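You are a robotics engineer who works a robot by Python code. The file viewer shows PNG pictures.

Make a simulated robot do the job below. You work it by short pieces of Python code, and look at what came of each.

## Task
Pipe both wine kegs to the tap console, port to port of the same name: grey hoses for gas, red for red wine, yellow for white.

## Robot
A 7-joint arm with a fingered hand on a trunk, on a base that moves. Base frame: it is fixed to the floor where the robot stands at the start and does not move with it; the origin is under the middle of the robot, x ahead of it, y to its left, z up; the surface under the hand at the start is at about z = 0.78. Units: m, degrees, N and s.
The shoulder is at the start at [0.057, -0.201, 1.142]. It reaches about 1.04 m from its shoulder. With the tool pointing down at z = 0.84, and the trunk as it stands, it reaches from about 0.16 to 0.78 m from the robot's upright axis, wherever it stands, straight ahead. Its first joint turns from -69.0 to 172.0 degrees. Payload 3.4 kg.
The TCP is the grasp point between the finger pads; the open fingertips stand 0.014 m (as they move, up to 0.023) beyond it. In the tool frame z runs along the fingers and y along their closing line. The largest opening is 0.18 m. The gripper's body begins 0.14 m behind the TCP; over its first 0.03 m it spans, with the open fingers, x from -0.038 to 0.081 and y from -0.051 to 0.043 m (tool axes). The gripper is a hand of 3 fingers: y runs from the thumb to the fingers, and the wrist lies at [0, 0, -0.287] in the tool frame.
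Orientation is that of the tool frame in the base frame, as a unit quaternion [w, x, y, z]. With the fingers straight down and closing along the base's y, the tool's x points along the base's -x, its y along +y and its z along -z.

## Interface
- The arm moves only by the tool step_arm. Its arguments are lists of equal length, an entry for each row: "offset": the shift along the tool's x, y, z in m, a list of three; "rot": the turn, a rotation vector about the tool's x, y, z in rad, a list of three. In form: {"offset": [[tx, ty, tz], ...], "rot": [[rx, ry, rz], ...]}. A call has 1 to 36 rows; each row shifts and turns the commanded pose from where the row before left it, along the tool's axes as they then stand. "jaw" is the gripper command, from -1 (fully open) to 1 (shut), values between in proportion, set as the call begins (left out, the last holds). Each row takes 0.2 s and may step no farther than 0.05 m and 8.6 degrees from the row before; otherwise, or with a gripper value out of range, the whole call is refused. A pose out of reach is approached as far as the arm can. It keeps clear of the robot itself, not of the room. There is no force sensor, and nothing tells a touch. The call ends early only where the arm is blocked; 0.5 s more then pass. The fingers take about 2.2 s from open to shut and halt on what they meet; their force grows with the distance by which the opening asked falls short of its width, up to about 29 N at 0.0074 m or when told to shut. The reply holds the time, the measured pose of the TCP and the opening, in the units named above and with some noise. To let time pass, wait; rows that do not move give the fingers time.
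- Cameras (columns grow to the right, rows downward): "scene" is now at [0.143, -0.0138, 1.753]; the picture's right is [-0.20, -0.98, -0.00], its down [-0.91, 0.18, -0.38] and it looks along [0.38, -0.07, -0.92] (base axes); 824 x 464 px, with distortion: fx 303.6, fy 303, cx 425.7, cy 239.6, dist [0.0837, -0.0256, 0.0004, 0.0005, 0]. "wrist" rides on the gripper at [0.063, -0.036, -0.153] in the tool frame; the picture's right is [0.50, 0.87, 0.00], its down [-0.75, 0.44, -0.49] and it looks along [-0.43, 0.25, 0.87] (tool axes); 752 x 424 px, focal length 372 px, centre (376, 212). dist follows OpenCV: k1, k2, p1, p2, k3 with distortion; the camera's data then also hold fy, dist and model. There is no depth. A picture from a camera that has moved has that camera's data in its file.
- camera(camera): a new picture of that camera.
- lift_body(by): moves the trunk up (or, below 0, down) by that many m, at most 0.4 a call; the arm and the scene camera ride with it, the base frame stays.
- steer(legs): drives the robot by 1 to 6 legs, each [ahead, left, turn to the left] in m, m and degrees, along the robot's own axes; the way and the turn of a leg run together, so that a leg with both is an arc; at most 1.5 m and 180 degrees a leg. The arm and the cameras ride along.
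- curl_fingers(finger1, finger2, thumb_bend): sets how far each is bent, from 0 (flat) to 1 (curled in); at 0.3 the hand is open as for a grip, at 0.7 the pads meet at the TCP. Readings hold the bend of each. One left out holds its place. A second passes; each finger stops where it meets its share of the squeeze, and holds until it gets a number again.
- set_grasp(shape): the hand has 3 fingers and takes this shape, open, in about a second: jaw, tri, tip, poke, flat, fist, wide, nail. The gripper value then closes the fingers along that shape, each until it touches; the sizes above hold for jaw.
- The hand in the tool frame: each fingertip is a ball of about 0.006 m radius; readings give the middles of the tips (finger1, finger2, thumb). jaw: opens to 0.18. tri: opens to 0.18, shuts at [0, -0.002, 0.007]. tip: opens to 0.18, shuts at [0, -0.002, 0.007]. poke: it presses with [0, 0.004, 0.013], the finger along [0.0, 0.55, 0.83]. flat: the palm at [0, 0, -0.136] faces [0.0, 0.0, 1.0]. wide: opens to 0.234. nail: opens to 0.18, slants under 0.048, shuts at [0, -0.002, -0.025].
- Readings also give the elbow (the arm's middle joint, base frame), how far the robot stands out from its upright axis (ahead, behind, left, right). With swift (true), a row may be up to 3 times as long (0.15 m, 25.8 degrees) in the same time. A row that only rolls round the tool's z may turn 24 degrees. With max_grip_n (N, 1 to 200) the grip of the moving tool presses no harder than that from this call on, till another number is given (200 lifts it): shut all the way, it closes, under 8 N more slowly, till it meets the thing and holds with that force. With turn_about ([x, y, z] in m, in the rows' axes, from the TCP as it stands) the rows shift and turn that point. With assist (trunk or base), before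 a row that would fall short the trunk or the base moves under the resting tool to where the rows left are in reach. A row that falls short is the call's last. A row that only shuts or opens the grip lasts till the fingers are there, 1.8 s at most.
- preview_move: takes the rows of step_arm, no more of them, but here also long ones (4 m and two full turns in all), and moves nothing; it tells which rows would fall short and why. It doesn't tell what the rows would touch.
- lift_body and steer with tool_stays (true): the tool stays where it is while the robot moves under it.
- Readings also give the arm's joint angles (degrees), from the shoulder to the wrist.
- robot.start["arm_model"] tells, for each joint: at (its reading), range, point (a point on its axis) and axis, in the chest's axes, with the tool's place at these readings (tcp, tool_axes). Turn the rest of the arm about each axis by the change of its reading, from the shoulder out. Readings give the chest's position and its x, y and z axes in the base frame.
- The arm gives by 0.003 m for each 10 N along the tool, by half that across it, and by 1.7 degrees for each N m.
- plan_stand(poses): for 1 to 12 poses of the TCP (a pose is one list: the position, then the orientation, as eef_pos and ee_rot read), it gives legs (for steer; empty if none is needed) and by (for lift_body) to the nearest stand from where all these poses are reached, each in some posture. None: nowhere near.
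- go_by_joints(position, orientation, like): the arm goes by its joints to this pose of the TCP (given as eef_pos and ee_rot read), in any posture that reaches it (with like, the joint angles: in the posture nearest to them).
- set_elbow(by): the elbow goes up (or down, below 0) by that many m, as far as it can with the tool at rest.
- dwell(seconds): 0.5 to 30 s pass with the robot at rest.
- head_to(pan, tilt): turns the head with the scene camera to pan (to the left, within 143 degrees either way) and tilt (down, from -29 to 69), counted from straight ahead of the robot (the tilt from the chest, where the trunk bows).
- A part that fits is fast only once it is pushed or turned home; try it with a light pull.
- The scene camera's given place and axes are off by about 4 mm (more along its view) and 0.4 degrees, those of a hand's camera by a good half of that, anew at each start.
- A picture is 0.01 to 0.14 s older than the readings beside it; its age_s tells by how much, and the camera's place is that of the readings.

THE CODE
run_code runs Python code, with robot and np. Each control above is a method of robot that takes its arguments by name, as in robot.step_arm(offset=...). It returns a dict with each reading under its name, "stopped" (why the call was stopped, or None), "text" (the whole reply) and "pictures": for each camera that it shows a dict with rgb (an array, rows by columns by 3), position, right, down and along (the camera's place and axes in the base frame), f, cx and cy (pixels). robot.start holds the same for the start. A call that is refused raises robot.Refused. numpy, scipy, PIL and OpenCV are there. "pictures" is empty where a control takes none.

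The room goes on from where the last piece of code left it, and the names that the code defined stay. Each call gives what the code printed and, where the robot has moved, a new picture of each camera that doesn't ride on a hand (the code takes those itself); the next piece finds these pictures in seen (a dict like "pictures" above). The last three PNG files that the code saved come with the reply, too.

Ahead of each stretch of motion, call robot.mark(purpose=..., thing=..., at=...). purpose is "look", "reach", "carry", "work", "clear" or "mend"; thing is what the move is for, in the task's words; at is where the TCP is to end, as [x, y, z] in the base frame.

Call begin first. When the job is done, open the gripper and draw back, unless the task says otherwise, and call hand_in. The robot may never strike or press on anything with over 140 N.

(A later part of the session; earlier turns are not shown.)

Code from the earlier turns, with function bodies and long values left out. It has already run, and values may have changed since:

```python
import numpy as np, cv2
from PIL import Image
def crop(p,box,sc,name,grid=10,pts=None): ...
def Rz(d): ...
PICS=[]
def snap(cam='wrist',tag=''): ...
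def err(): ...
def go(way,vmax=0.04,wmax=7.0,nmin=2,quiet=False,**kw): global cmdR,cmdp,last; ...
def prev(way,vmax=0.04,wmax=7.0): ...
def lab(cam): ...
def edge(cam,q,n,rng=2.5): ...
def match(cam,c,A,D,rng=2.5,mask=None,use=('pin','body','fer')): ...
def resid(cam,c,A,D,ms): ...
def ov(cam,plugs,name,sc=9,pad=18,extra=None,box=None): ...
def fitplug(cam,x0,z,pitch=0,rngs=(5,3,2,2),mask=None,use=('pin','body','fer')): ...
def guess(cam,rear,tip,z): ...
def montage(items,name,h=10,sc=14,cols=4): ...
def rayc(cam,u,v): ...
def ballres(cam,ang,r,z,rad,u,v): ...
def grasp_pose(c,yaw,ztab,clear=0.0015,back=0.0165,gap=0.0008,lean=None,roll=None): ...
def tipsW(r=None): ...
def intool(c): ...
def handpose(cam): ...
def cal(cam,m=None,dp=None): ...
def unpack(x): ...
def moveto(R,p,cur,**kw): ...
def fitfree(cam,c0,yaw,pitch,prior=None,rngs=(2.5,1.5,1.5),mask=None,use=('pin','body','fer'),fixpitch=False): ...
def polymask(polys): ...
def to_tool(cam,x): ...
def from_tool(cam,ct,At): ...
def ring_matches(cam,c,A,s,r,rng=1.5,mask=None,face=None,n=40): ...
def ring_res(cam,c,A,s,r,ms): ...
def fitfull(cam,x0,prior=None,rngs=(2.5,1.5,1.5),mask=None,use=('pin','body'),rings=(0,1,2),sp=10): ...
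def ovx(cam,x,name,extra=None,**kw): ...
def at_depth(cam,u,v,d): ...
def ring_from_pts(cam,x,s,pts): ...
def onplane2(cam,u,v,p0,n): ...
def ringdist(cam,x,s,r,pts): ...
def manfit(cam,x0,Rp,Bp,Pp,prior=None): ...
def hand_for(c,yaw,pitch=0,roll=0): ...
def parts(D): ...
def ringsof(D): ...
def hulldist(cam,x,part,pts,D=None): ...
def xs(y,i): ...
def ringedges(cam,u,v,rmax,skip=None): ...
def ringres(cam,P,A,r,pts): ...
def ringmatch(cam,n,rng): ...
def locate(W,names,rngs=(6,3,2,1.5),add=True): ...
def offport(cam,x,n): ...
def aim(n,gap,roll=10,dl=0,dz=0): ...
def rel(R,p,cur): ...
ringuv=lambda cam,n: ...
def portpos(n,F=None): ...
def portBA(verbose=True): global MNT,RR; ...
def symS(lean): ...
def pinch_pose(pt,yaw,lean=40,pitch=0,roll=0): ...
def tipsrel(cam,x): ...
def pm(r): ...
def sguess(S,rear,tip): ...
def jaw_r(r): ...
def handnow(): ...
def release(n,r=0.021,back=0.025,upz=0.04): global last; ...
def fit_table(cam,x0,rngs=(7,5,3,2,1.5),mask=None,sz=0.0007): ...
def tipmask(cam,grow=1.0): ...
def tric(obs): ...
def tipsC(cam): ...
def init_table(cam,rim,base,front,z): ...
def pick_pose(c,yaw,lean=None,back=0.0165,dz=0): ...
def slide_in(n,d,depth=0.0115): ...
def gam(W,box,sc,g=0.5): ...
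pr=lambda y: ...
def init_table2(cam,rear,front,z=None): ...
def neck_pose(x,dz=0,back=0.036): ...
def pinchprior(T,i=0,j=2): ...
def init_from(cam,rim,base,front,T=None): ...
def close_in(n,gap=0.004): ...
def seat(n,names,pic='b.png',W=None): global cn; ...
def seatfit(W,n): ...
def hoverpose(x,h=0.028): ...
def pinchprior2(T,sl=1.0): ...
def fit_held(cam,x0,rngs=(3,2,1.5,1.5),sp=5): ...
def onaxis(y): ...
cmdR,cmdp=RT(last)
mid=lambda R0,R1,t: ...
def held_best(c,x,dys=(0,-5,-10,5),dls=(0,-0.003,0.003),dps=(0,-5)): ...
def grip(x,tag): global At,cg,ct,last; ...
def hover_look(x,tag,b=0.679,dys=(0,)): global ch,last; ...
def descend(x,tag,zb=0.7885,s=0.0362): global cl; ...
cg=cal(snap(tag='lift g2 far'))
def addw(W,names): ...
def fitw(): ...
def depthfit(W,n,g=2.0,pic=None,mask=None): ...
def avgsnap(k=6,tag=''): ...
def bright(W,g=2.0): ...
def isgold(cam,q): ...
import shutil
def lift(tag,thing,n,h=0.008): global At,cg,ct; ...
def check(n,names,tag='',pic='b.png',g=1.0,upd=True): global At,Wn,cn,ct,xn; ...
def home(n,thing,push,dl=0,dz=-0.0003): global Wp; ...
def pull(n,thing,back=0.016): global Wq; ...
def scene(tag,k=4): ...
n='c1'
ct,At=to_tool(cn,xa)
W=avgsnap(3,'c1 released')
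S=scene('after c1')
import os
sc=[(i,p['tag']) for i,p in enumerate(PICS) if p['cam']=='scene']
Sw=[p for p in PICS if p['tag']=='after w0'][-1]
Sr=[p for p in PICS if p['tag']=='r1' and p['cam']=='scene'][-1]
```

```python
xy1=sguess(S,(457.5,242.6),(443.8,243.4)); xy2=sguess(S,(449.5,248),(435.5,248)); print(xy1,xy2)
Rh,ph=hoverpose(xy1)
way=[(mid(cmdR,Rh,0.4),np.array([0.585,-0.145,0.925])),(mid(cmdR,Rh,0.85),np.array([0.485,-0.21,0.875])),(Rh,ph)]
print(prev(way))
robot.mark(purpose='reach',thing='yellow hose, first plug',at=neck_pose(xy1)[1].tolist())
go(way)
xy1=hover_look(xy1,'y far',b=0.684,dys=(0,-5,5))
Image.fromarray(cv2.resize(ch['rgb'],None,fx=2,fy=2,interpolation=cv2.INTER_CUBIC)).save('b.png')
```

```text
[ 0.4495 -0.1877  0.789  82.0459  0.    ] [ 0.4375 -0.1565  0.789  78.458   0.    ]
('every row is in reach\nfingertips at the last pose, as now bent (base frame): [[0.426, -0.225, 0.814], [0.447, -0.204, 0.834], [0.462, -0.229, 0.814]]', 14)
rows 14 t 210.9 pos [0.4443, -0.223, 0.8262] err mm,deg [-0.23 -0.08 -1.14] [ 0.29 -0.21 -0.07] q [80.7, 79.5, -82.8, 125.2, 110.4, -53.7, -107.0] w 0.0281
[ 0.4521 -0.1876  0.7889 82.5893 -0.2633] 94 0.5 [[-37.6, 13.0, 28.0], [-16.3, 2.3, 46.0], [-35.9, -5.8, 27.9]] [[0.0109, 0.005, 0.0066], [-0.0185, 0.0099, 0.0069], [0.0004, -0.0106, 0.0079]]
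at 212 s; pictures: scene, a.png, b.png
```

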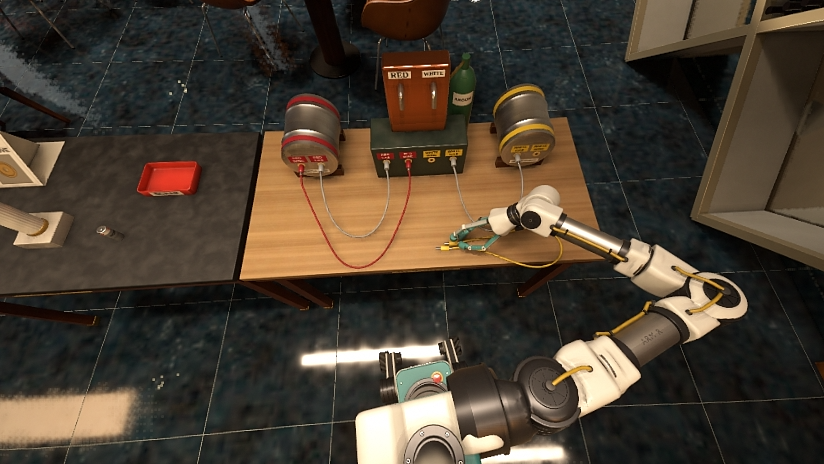

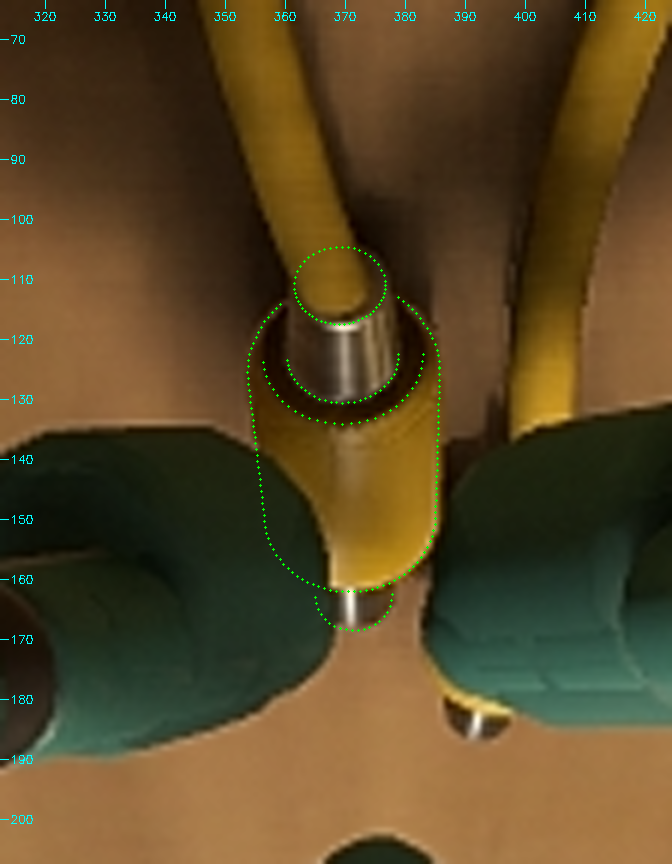

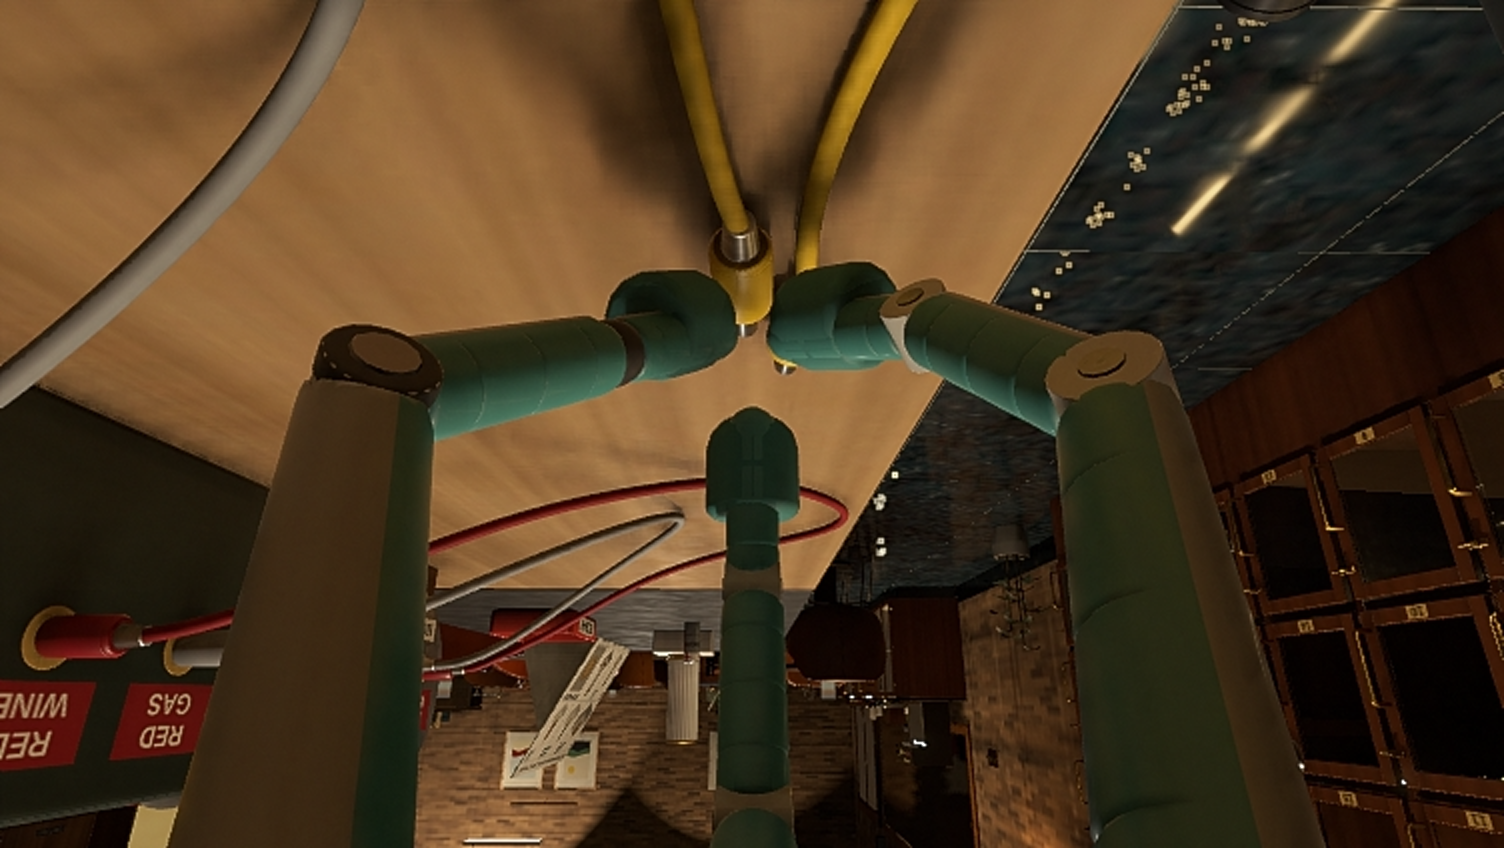

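```python
print(err())
xy1=descend(xy1,'y far',zb=0.7890,s=0.0373)
```

```text
(array([-0.2291,  0.0238, -1.1438]), array([ 0.2878, -0.2119, -0.069 ]))
rows 7 t 213.8 pos [0.4481, -0.2251, 0.7989] err mm,deg [ 0.29 -0.87 -0.06] [ 0.19 -0.34 -0.32] q [78.1, 77.9, -83.8, 122.9, 108.8, -52.1, -109.1] w 0.0042
[ 0.4514 -0.1934  0.792  83.338   0.6599] 63 0.64 [[-30.7, 10.2, -0.5], [-11.5, -1.1, 15.1], [-31.6, -9.1, -2.5]] [0.7911 0.8069 0.7891] [[0.0085, 0.007, 0.0067], [-0.0185, 0.0099, 0.0069], [0.0004, -0.0106, 0.0079]]
at 214 s; pictures: scene, a.png
```

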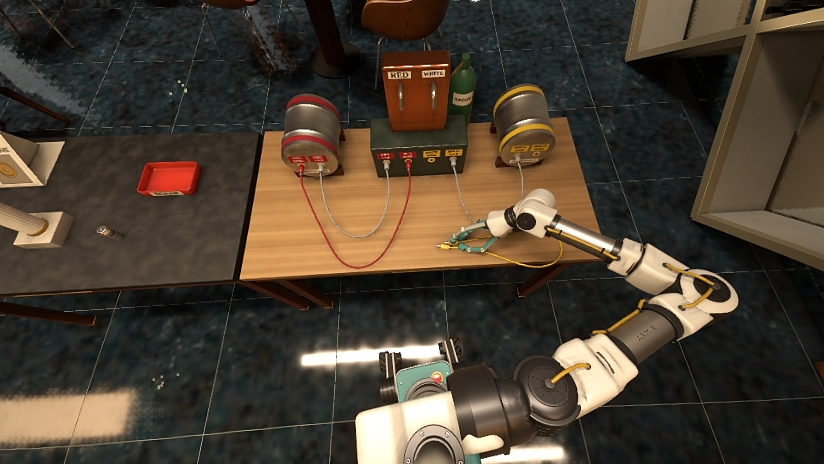

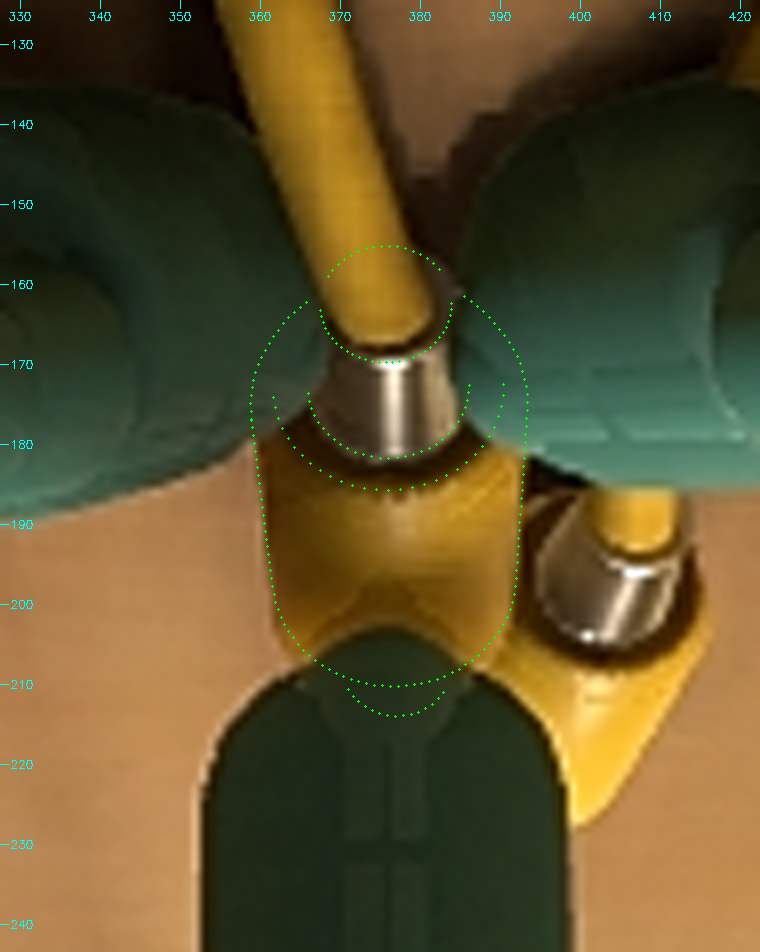

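```python
n='w1'
xh=grip(xy1,'y far'); shutil.copy('a.png','b.png')
T=tipsrel(cg,xh)
if -3.5<(T[0,2]+T[2,2])/2<0.8: xh=lift('y far','yellow hose, first plug, to the white keg WHITE WINE port',n)
```

```text
215.1 [0.69, 0.64, 0.69] [[0.0082, 0.0019, 0.0093], [-0.0185, 0.0099, 0.0069], [0.0004, -0.0106, 0.0079]]
[ 0.4559 -0.1905  0.7952 79.2323  9.8283] 64 0.46 [[-34.8, 7.4, -1.9], [-12.2, 2.1, 13.7], [-34.2, -7.3, -0.6]]
rows 4 t 216.3 pos [0.4477, -0.2262, 0.8053] err mm,deg [-0.11 -1.97 -1.66] [ 0.17 -0.38 -0.23] q [78.6, 78.2, -83.2, 123.3, 109.2, -52.8, -108.6] w 0.0001
[0.69, 0.64, 0.68] [[0.0082, 0.0019, 0.0093], [-0.0185, 0.0099, 0.0069], [0.0004, -0.0106, 0.0079]]
[ 0.4567 -0.1922  0.7993 78.4154  5.8638] 56 0.3 [[-34.2, 7.8, -0.9], [-12.7, 2.8, 16.2], [-33.6, -6.9, 0.4]]
changed by [-0.7 -3.9]
at 216 s; pictures: scene, b.png, a.png
```

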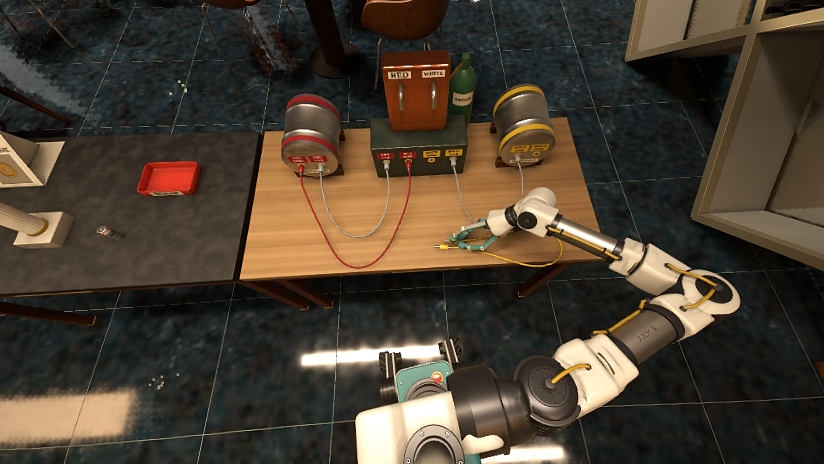

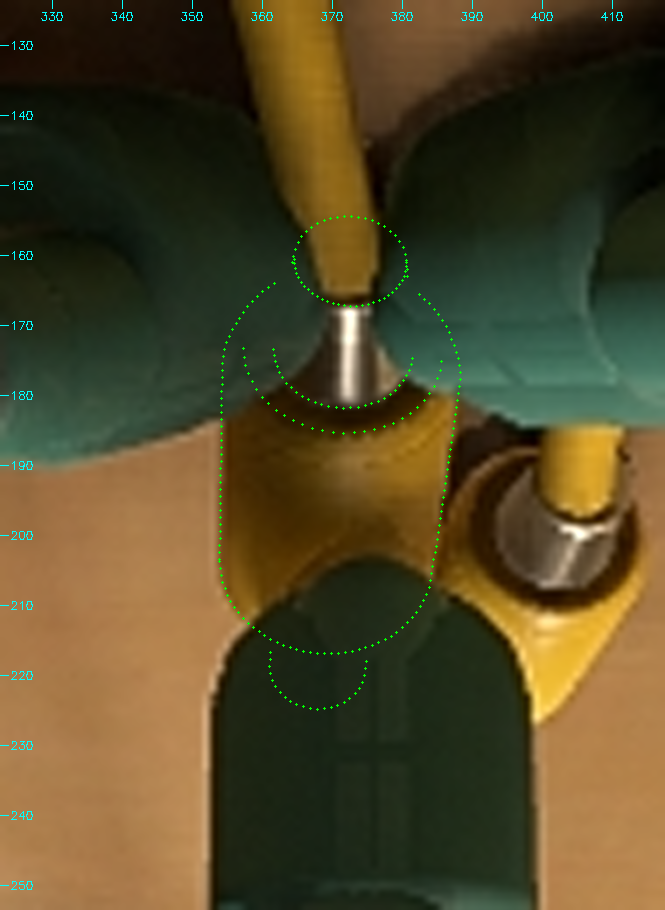

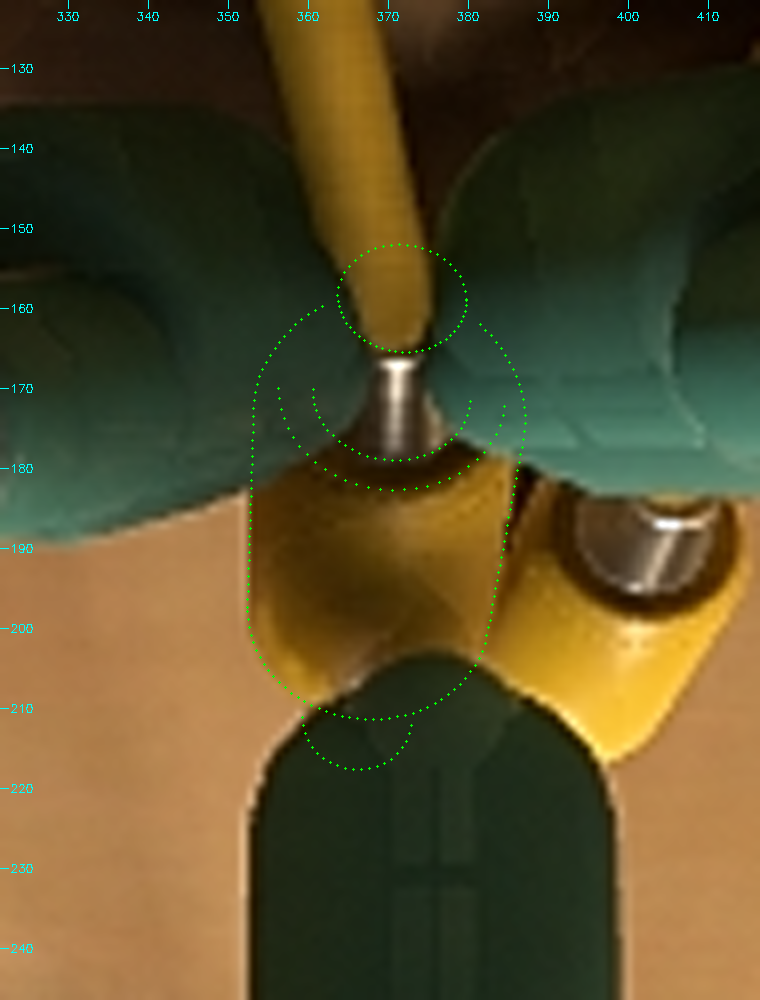

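```python
robot.mark(purpose='mend',thing='yellow hose, first plug: grip lower on its collar',at=(cmdp+[0.006,-0.001,-0.009]).tolist())
go([(cmdR,cmdp+[0.005,-0.001,-0.003]),(cmdR,cmdp+[0.006,-0.001,-0.0092])],vmax=0.003)
last=robot.curl_fingers(finger1=0.680,thumb_bend=0.680); print(last['bend'],last['fingertips'],err())
W=avgsnap(3,'y far low2'); cl=cal(W); y0=from_tool(cl,ct,At); best=None
for dy in(0,-4,4):
    for da in(0,0.003,-0.003):
        xf=fitfull(cl,np.r_[(y0[:3]+Rz(y0[3])[:,0]*da)[:2],0.7905,y0[3]+dy,0],prior=lambda y:[(y[2]-0.7905)/0.001],rngs=(5,4,3,2,1.5),mask=tipmask(cl),sp=0.5)
        if best is None or xf[2]*(1-xf[3])>best[2]*(1-best[3]): best=xf
xy1=best[0]; print(xy1,best[2],round(best[3],2),tipsrel(cl,xy1).tolist(),tipsC(cl)[:,2]); ovx(cl,xy1,'a.png',pad=30,sc=9)
```

```text
rows 7 t 217.9 pos [0.4525, -0.2259, 0.7984] err mm,deg [-1.31 -0.67  0.64] [ 0.17 -0.38 -0.23] q [82.0, 77.5, -87.6, 122.1, 109.9, -51.7, -109.8] w 0.0
[0.69, 0.64, 0.68] [[0.0085, 0.0018, 0.009], [-0.0185, 0.0099, 0.0069], [-0.0001, -0.0121, 0.0083]] (array([-2.3056, -1.0747,  0.9414]), array([ 0.0751, -0.1832, -0.1609]))
[ 0.4608 -0.1982  0.792  78.0668  0.139 ] 66 0.49 [[-29.1, 8.7, -5.0], [-8.9, 3.7, 14.2], [-27.9, -7.6, -4.1]] [0.787  0.8062 0.7878]
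at 219 s; pictures: scene, a.png
```

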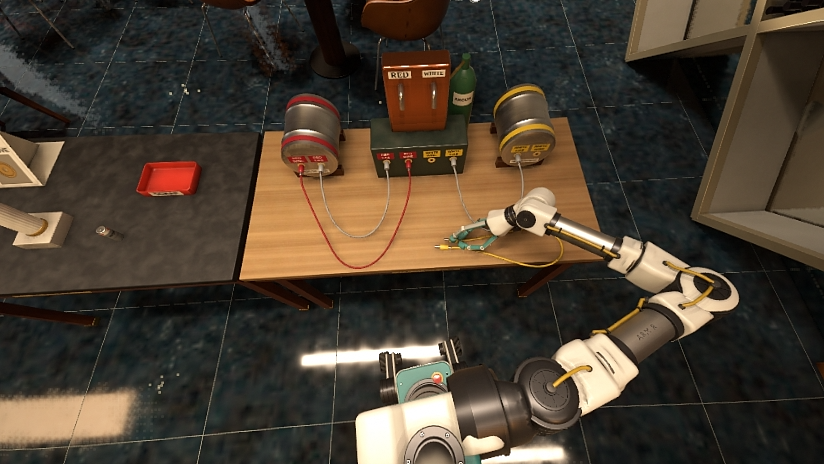

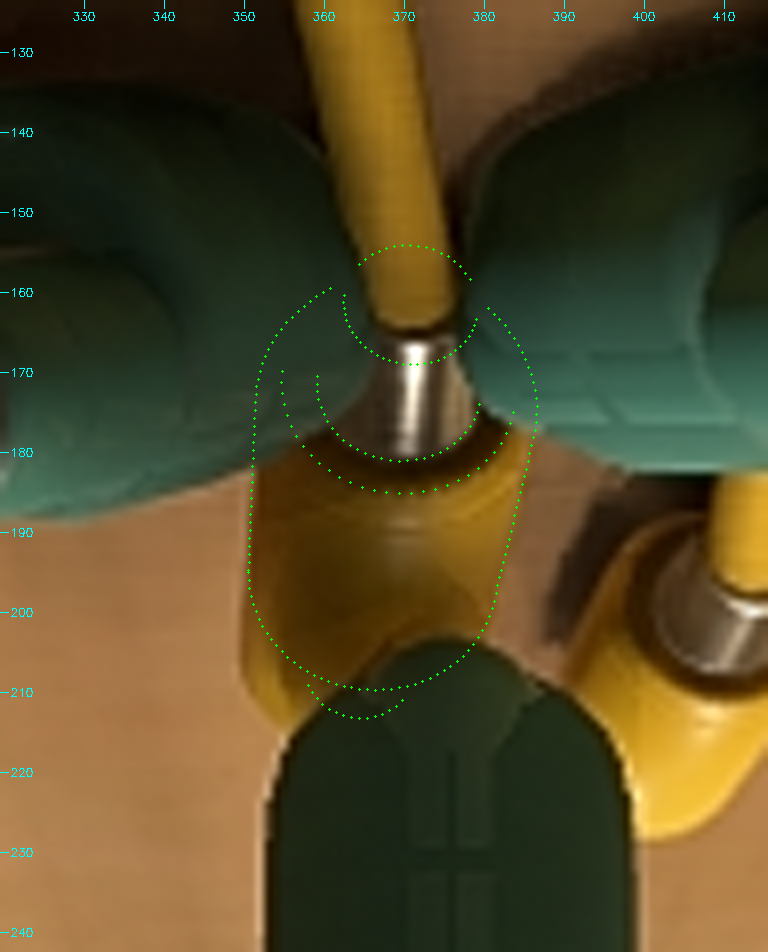

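```python
last=robot.curl_fingers(finger1=0.668,thumb_bend=0.668); print(last['bend'],last['fingertips'],err())
def lowfit(y0,tag,z=0.790):
    global cl
    W=avgsnap(3,tag); cl=cal(W); best=None
    for dy in(0,-4,4):
        for da in(0,0.003,-0.003):
            try: xf=fitfull(cl,np.r_[(y0[:3]+Rz(y0[3])[:,0]*da)[:2],z,y0[3]+dy,0],prior=lambda y:[(y[2]-z)/0.001],rngs=(5,4,3,2,1.5),mask=tipmask(cl),sp=0.5)
            except Exception: continue
            if best is None or xf[2]*(1-xf[3])>best[2]*(1-best[3]): best=xf
    x=best[0]; print(x,best[2],round(best[3],2),tipsrel(cl,x).tolist(),tipsC(cl)[:,2]); ovx(cl,x,'a.png',pad=30,sc=9); return x
xy1=lowfit(np.array([0.4612,-0.192,0.79,78.5,0]),'y far low3')
```

```text
[0.67, 0.64, 0.63] [[0.0148, 0.0029, 0.0043], [-0.0181, 0.0114, 0.0074], [0.0006, -0.0184, 0.0051]] (array([-1.9056, -0.1747, -0.5586]), array([ 0.1707, -0.3764, -0.2258]))
[ 0.4579 -0.1911  0.7904 81.5675  0.2186] 108 0.41 [[-41.2, 10.4, -3.2], [-13.9, 1.8, 15.3], [-39.0, -15.1, -2.7]] [0.787  0.8057 0.7875]
at 221 s; pictures: scene, a.png
```

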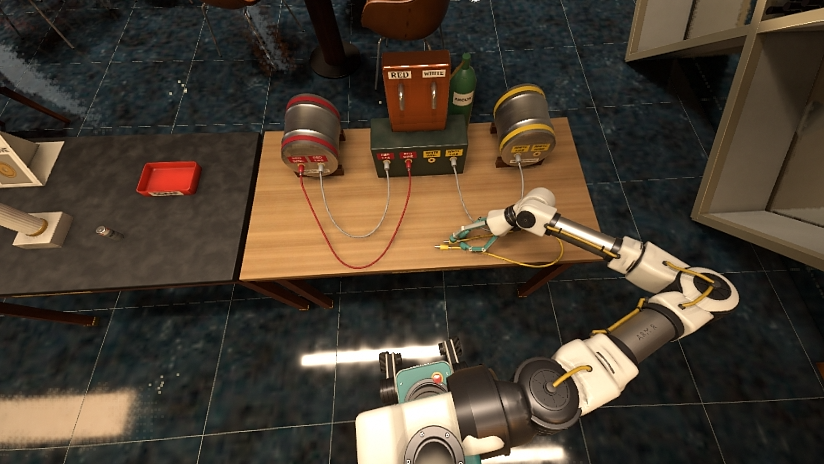

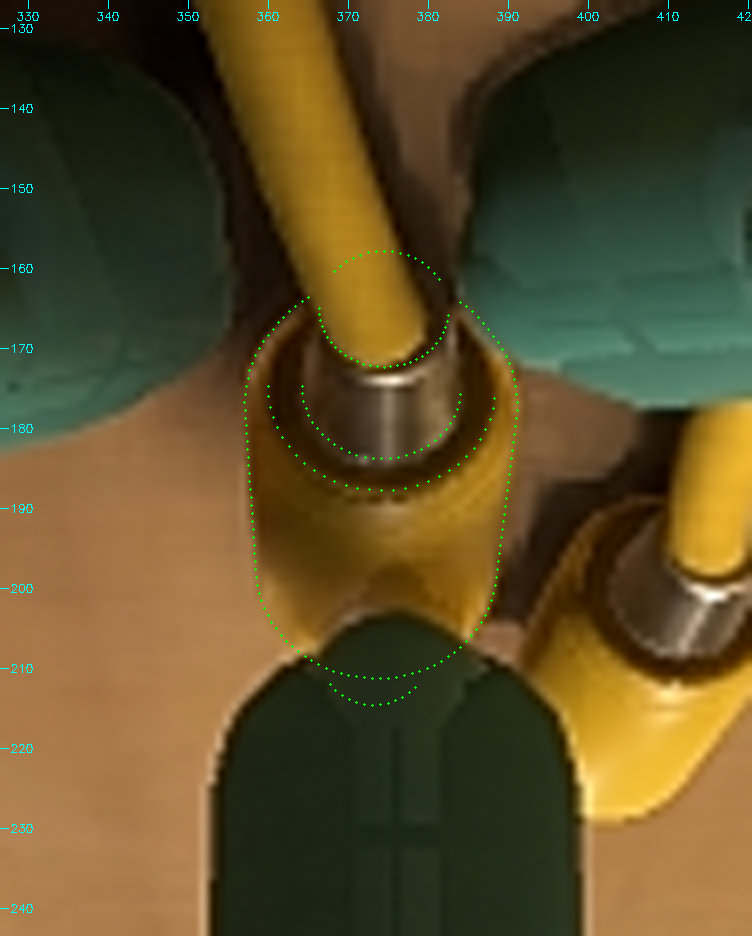

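```python
go([(cmdR,cmdp+Rz(81.5)@[0.001,0.0007,0.0011])],vmax=0.003)
last=robot.curl_fingers(finger1=0.684,thumb_bend=0.684); print(last['bend'],last['fingertips'],err())
xy1=lowfit(xy1,'y far low4',z=0.7904)
```

```text
rows 2 t 222.0 pos [0.4525, -0.2248, 0.7978] err mm,deg [-0.76 -0.67 -1.06] [ 0.08 -0.18 -0.16] q [82.0, 77.5, -87.5, 122.4, 109.6, -51.7, -109.3] w 0.0074
[0.67, 0.64, 0.67] [[0.0108, 0.0071, 0.0073], [-0.0181, 0.0114, 0.0074], [0.0, -0.0119, 0.007]] (array([-0.4611, -0.7672, -1.0586]), array([ 0.1229, -0.2798, -0.1934]))
[ 0.462  -0.189   0.7905 75.3317 -0.0596] 88 0.45 [[-37.9, 11.4, -1.8], [-15.9, 3.4, 15.5], [-35.5, -10.3, -1.7]] [0.7887 0.8061 0.7889]
at 223 s; pictures: scene, a.png
```

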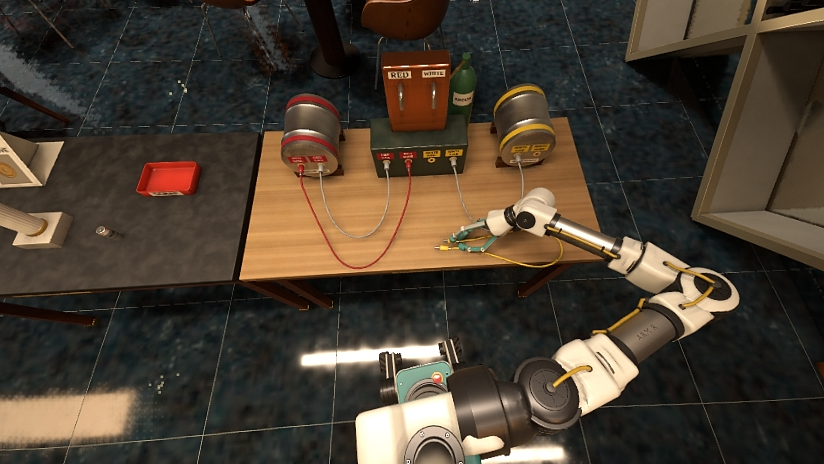

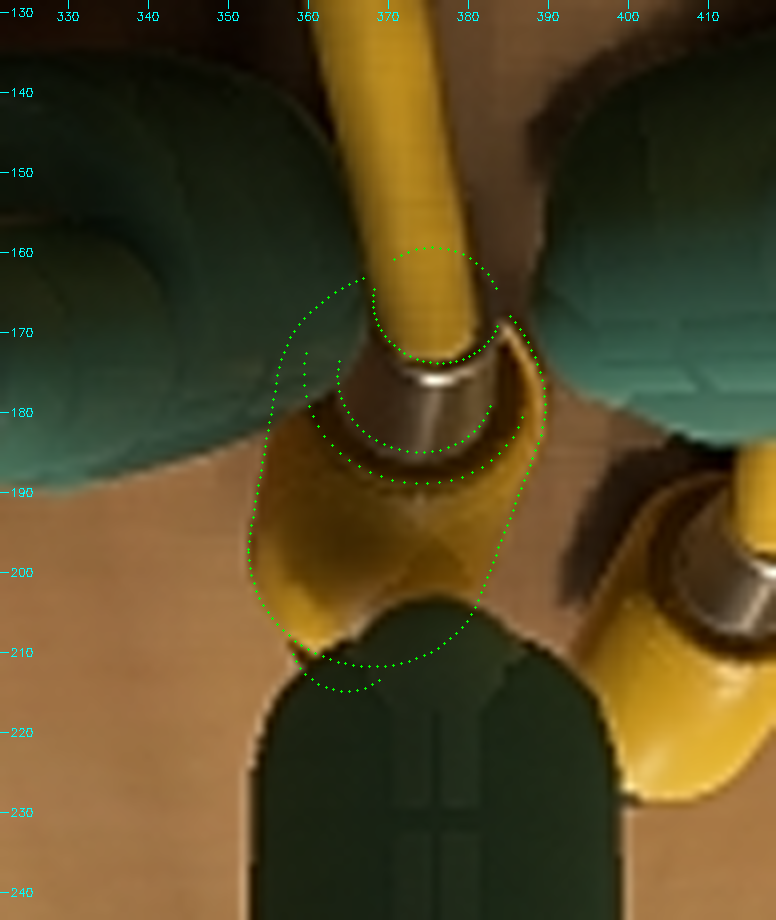

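```python
go([(cmdR,cmdp+Rz(76)@[0.003,-0.0006,-0.0002])],vmax=0.003)
xh=grip(xy1,'y far 2'); shutil.copy('a.png','b.png')
T=tipsrel(cg,xh)
if -3.5<(T[0,2]+T[2,2])/2<0.8 and xh[4]<5: xh=lift('y far 2','yellow hose, first plug, to the white keg WHITE WINE port',n)
```

```text
rows 3 t 224.7 pos [0.4538, -0.222, 0.7974] err mm,deg [-0.77 -0.63 -1.26] [ 0.12 -0.28 -0.19] q [81.9, 77.0, -87.5, 122.3, 109.3, -51.6, -108.9] w 0.0047
225.8 [0.69, 0.64, 0.7] [[0.0071, 0.0058, 0.0083], [-0.0181, 0.0114, 0.0074], [0.0, -0.0066, 0.008]]
[ 0.4663 -0.1871  0.7904 67.3554 -0.3621] 64 0.43 [[-36.8, 7.3, -1.9], [-17.2, 4.6, 14.7], [-33.3, -6.6, -1.6]]
rows 4 t 227.2 pos [0.4545, -0.2213, 0.8054] err mm,deg [-0.07  0.07 -1.26] [-0.01 -0.31 -0.26] q [82.4, 77.2, -86.9, 122.6, 109.7, -52.3, -108.4] w 0.0002
[0.69, 0.64, 0.7] [[0.0071, 0.0058, 0.008], [-0.0181, 0.0114, 0.0074], [0.0, -0.0066, 0.008]]
[ 0.4679 -0.1864  0.7986 66.863  -0.639 ] 64 0.38 [[-37.5, 7.2, -1.5], [-17.7, 4.7, 14.9], [-33.6, -6.6, -1.5]]
changed by [-0.5 -0.2]
at 227 s; pictures: scene, b.png, a.png
```

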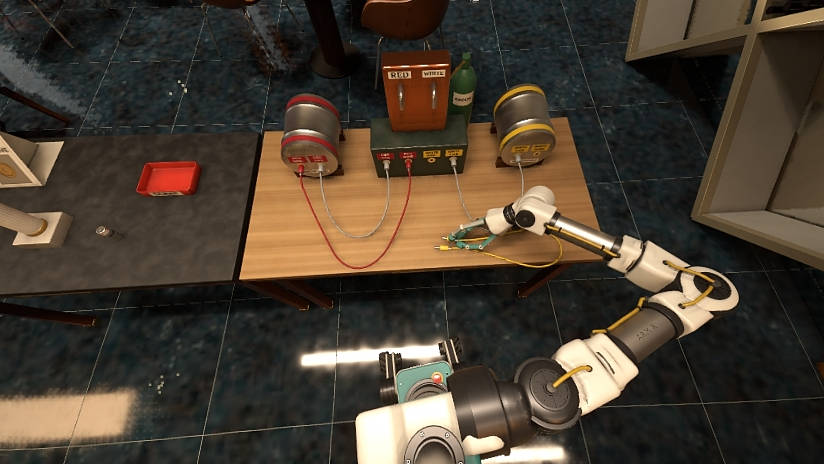

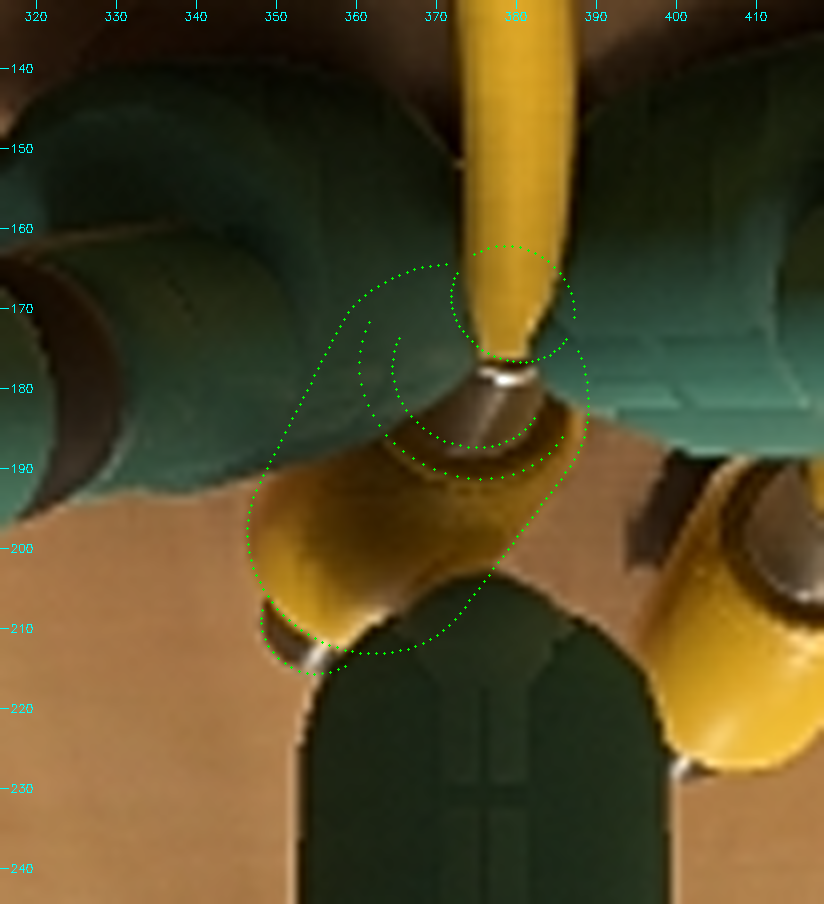

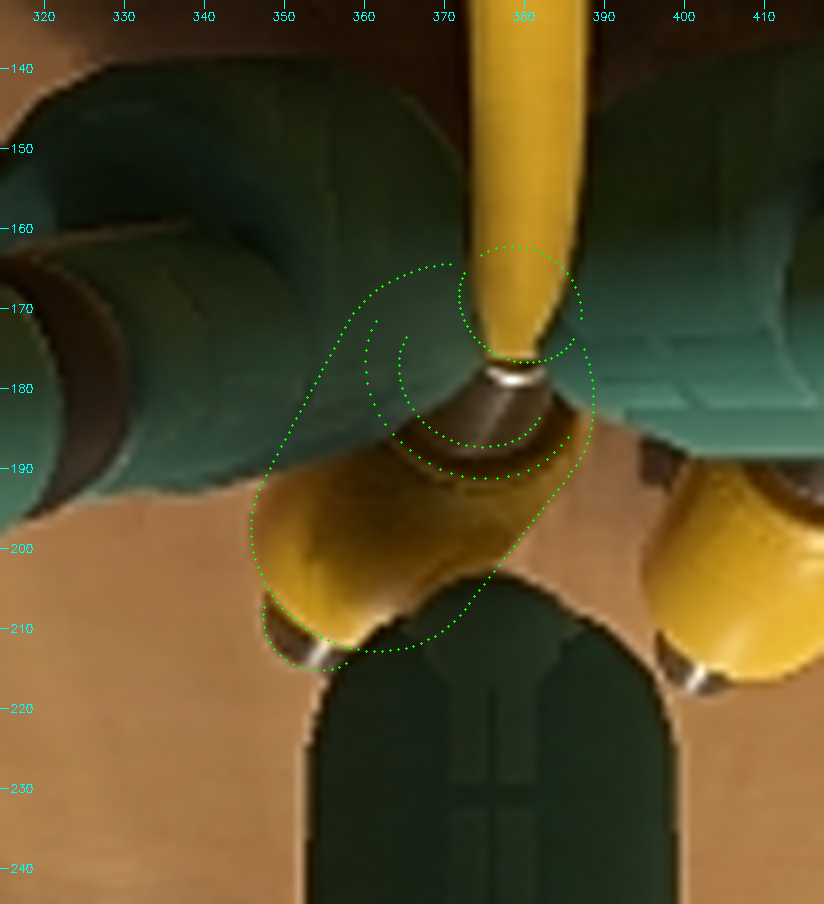

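```python
cur=(cg['R'],cg['p']); P,A=portpos(n)
way1=[rel(*hand_for([0.475,-0.19,0.835],66),cur),rel(*hand_for([0.545,-0.255,0.915],54),cur),rel(*hand_for([0.598,-0.39,0.935],26),cur)]
way2=[rel(*hand_for([0.622,-0.505,0.902],-1),cur),rel(*aim(n,0.03,0,dl=0.002,dz=0.003),cur),rel(*aim(n,0.015,0),cur)]
print(prev(way1+way2,0.03,6))
robot.mark(purpose='carry',thing='yellow hose, first plug, to the white keg WHITE WINE port',at=way2[-1][1].tolist())
go(way1,vmax=0.03,wmax=6); print(last['bend'],last['fingertips'])
W=snap(tag='y mid'); c=cal(W); y0=from_tool(c,ct,At); y=held_best(c,y0,dys=(0,-4,4),dps=(0,-3)); print('changed by',(y[3:]-y0[3:]).round(1)); ovx(c,y,'b.png',pad=30,sc=9)
S=scene('y mid',2); crop(S,(380,130,640,330),5,'a.png',grid=20)
```

```text
('every row is in reach\nfingertips at the last pose, as now bent (base frame): [[0.614, -0.525, 0.874], [0.633, -0.531, 0.89], [0.616, -0.54, 0.874]]', 19)
rows 13 t 230.2 pos [0.563, -0.409, 0.9426] err mm,deg [-1.71 -1.26 -0.08] [ 0.12 -0.22  0.02] q [88.3, 86.6, -75.1, 113.3, 103.3, -56.8, -78.2] w 0.0002
[0.69, 0.64, 0.7] [[0.0071, 0.0058, 0.008], [-0.0176, 0.0101, 0.0065], [0.0, -0.0066, 0.008]]
[ 0.5967 -0.3905  0.9361 26.2081  0.0864] 61 0.32 [[-37.5, 7.2, -1.6], [-18.9, 3.4, 14.8], [-33.7, -6.6, -1.7]]
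changed by [-0. -0.]
at 230 s; pictures: scene, b.png, a.png
```

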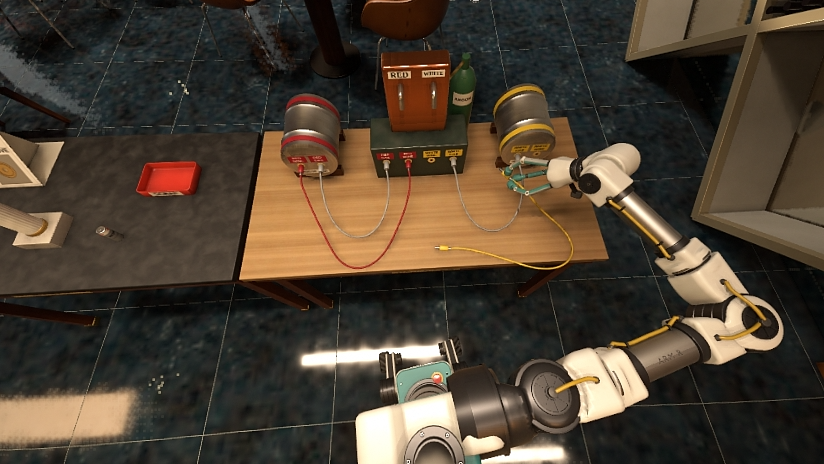

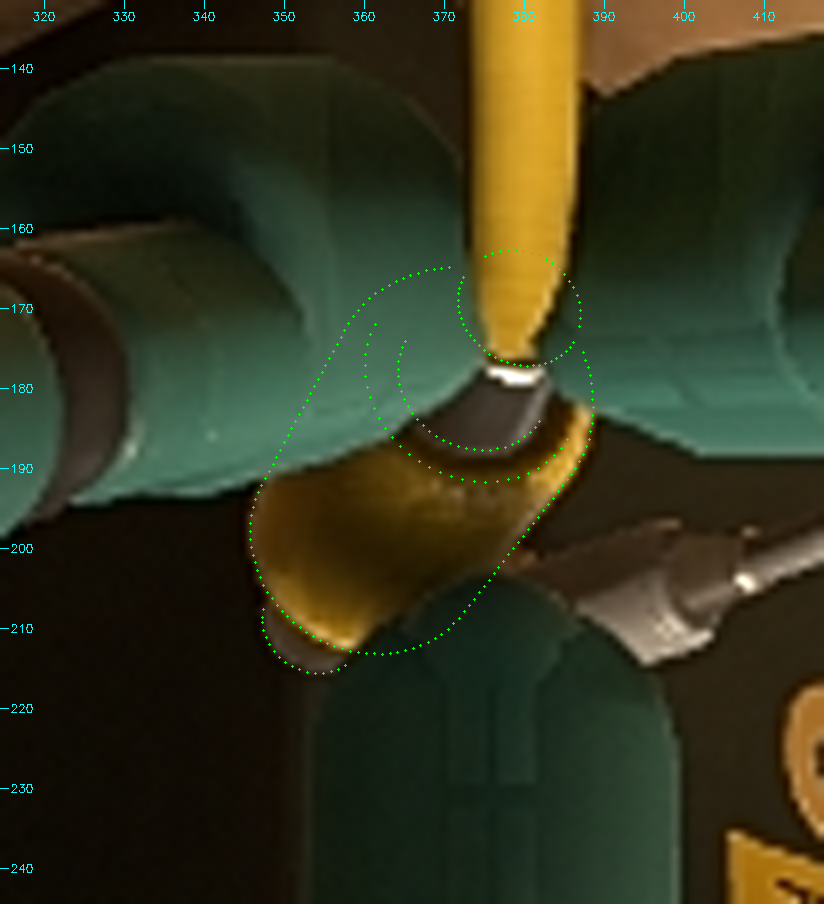

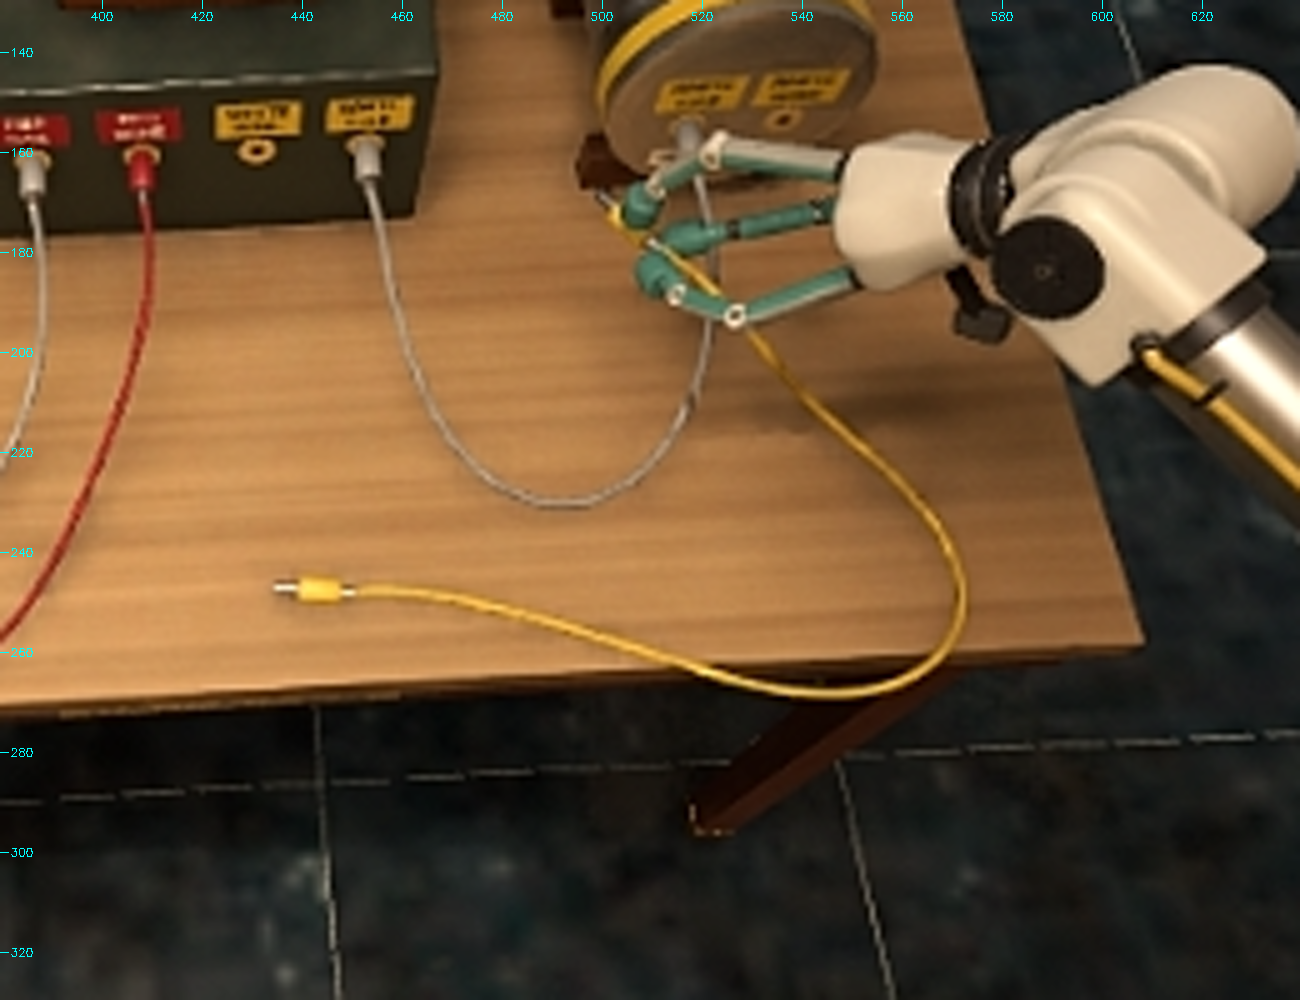

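```python
go(way2,vmax=0.025,wmax=5); print(last['bend'],last['fingertips'])
d=check(n,['w0','w1','c3'],g=1.5)
S=scene('y at w1',2); crop(S,(380,130,640,330),5,'c.png',grid=20)
```

```text
rows 10 t 232.8 pos [0.6122, -0.5348, 0.8809] err mm,deg [-0.75 -1.01 -2.13] [-0.1  -0.13 -0.19] q [79.4, 86.6, -79.5, 109.1, 72.3, -45.1, -38.2] w 0.0002
[0.69, 0.64, 0.7] [[0.0065, 0.0056, 0.0078], [-0.0176, 0.0101, 0.0065], [0.0, -0.0066, 0.008]]
rings {'w0': 31, 'w1': 28, 'c3': 29} dp [-1.01  0.11 -0.03  0.22 -0.03  0.25] res 0.32
n 60 res 0.42 [[-37.6, 6.9, -1.2], [-19.4, 3.5, 14.9], [-34.2, -6.5, -1.6]] changed by [ 0.2 -0.2]
old grip: tip from port (in, left, up) mm [-16.7  -0.6  -1.2] yaw,pitch off 0.1 -0.1
new fit:  tip from port (in, left, up) mm [-16.2  -0.5  -1.3] yaw,pitch off 0.3 -0.3
at 233 s; pictures: scene, b.png, a.png, c.png
```

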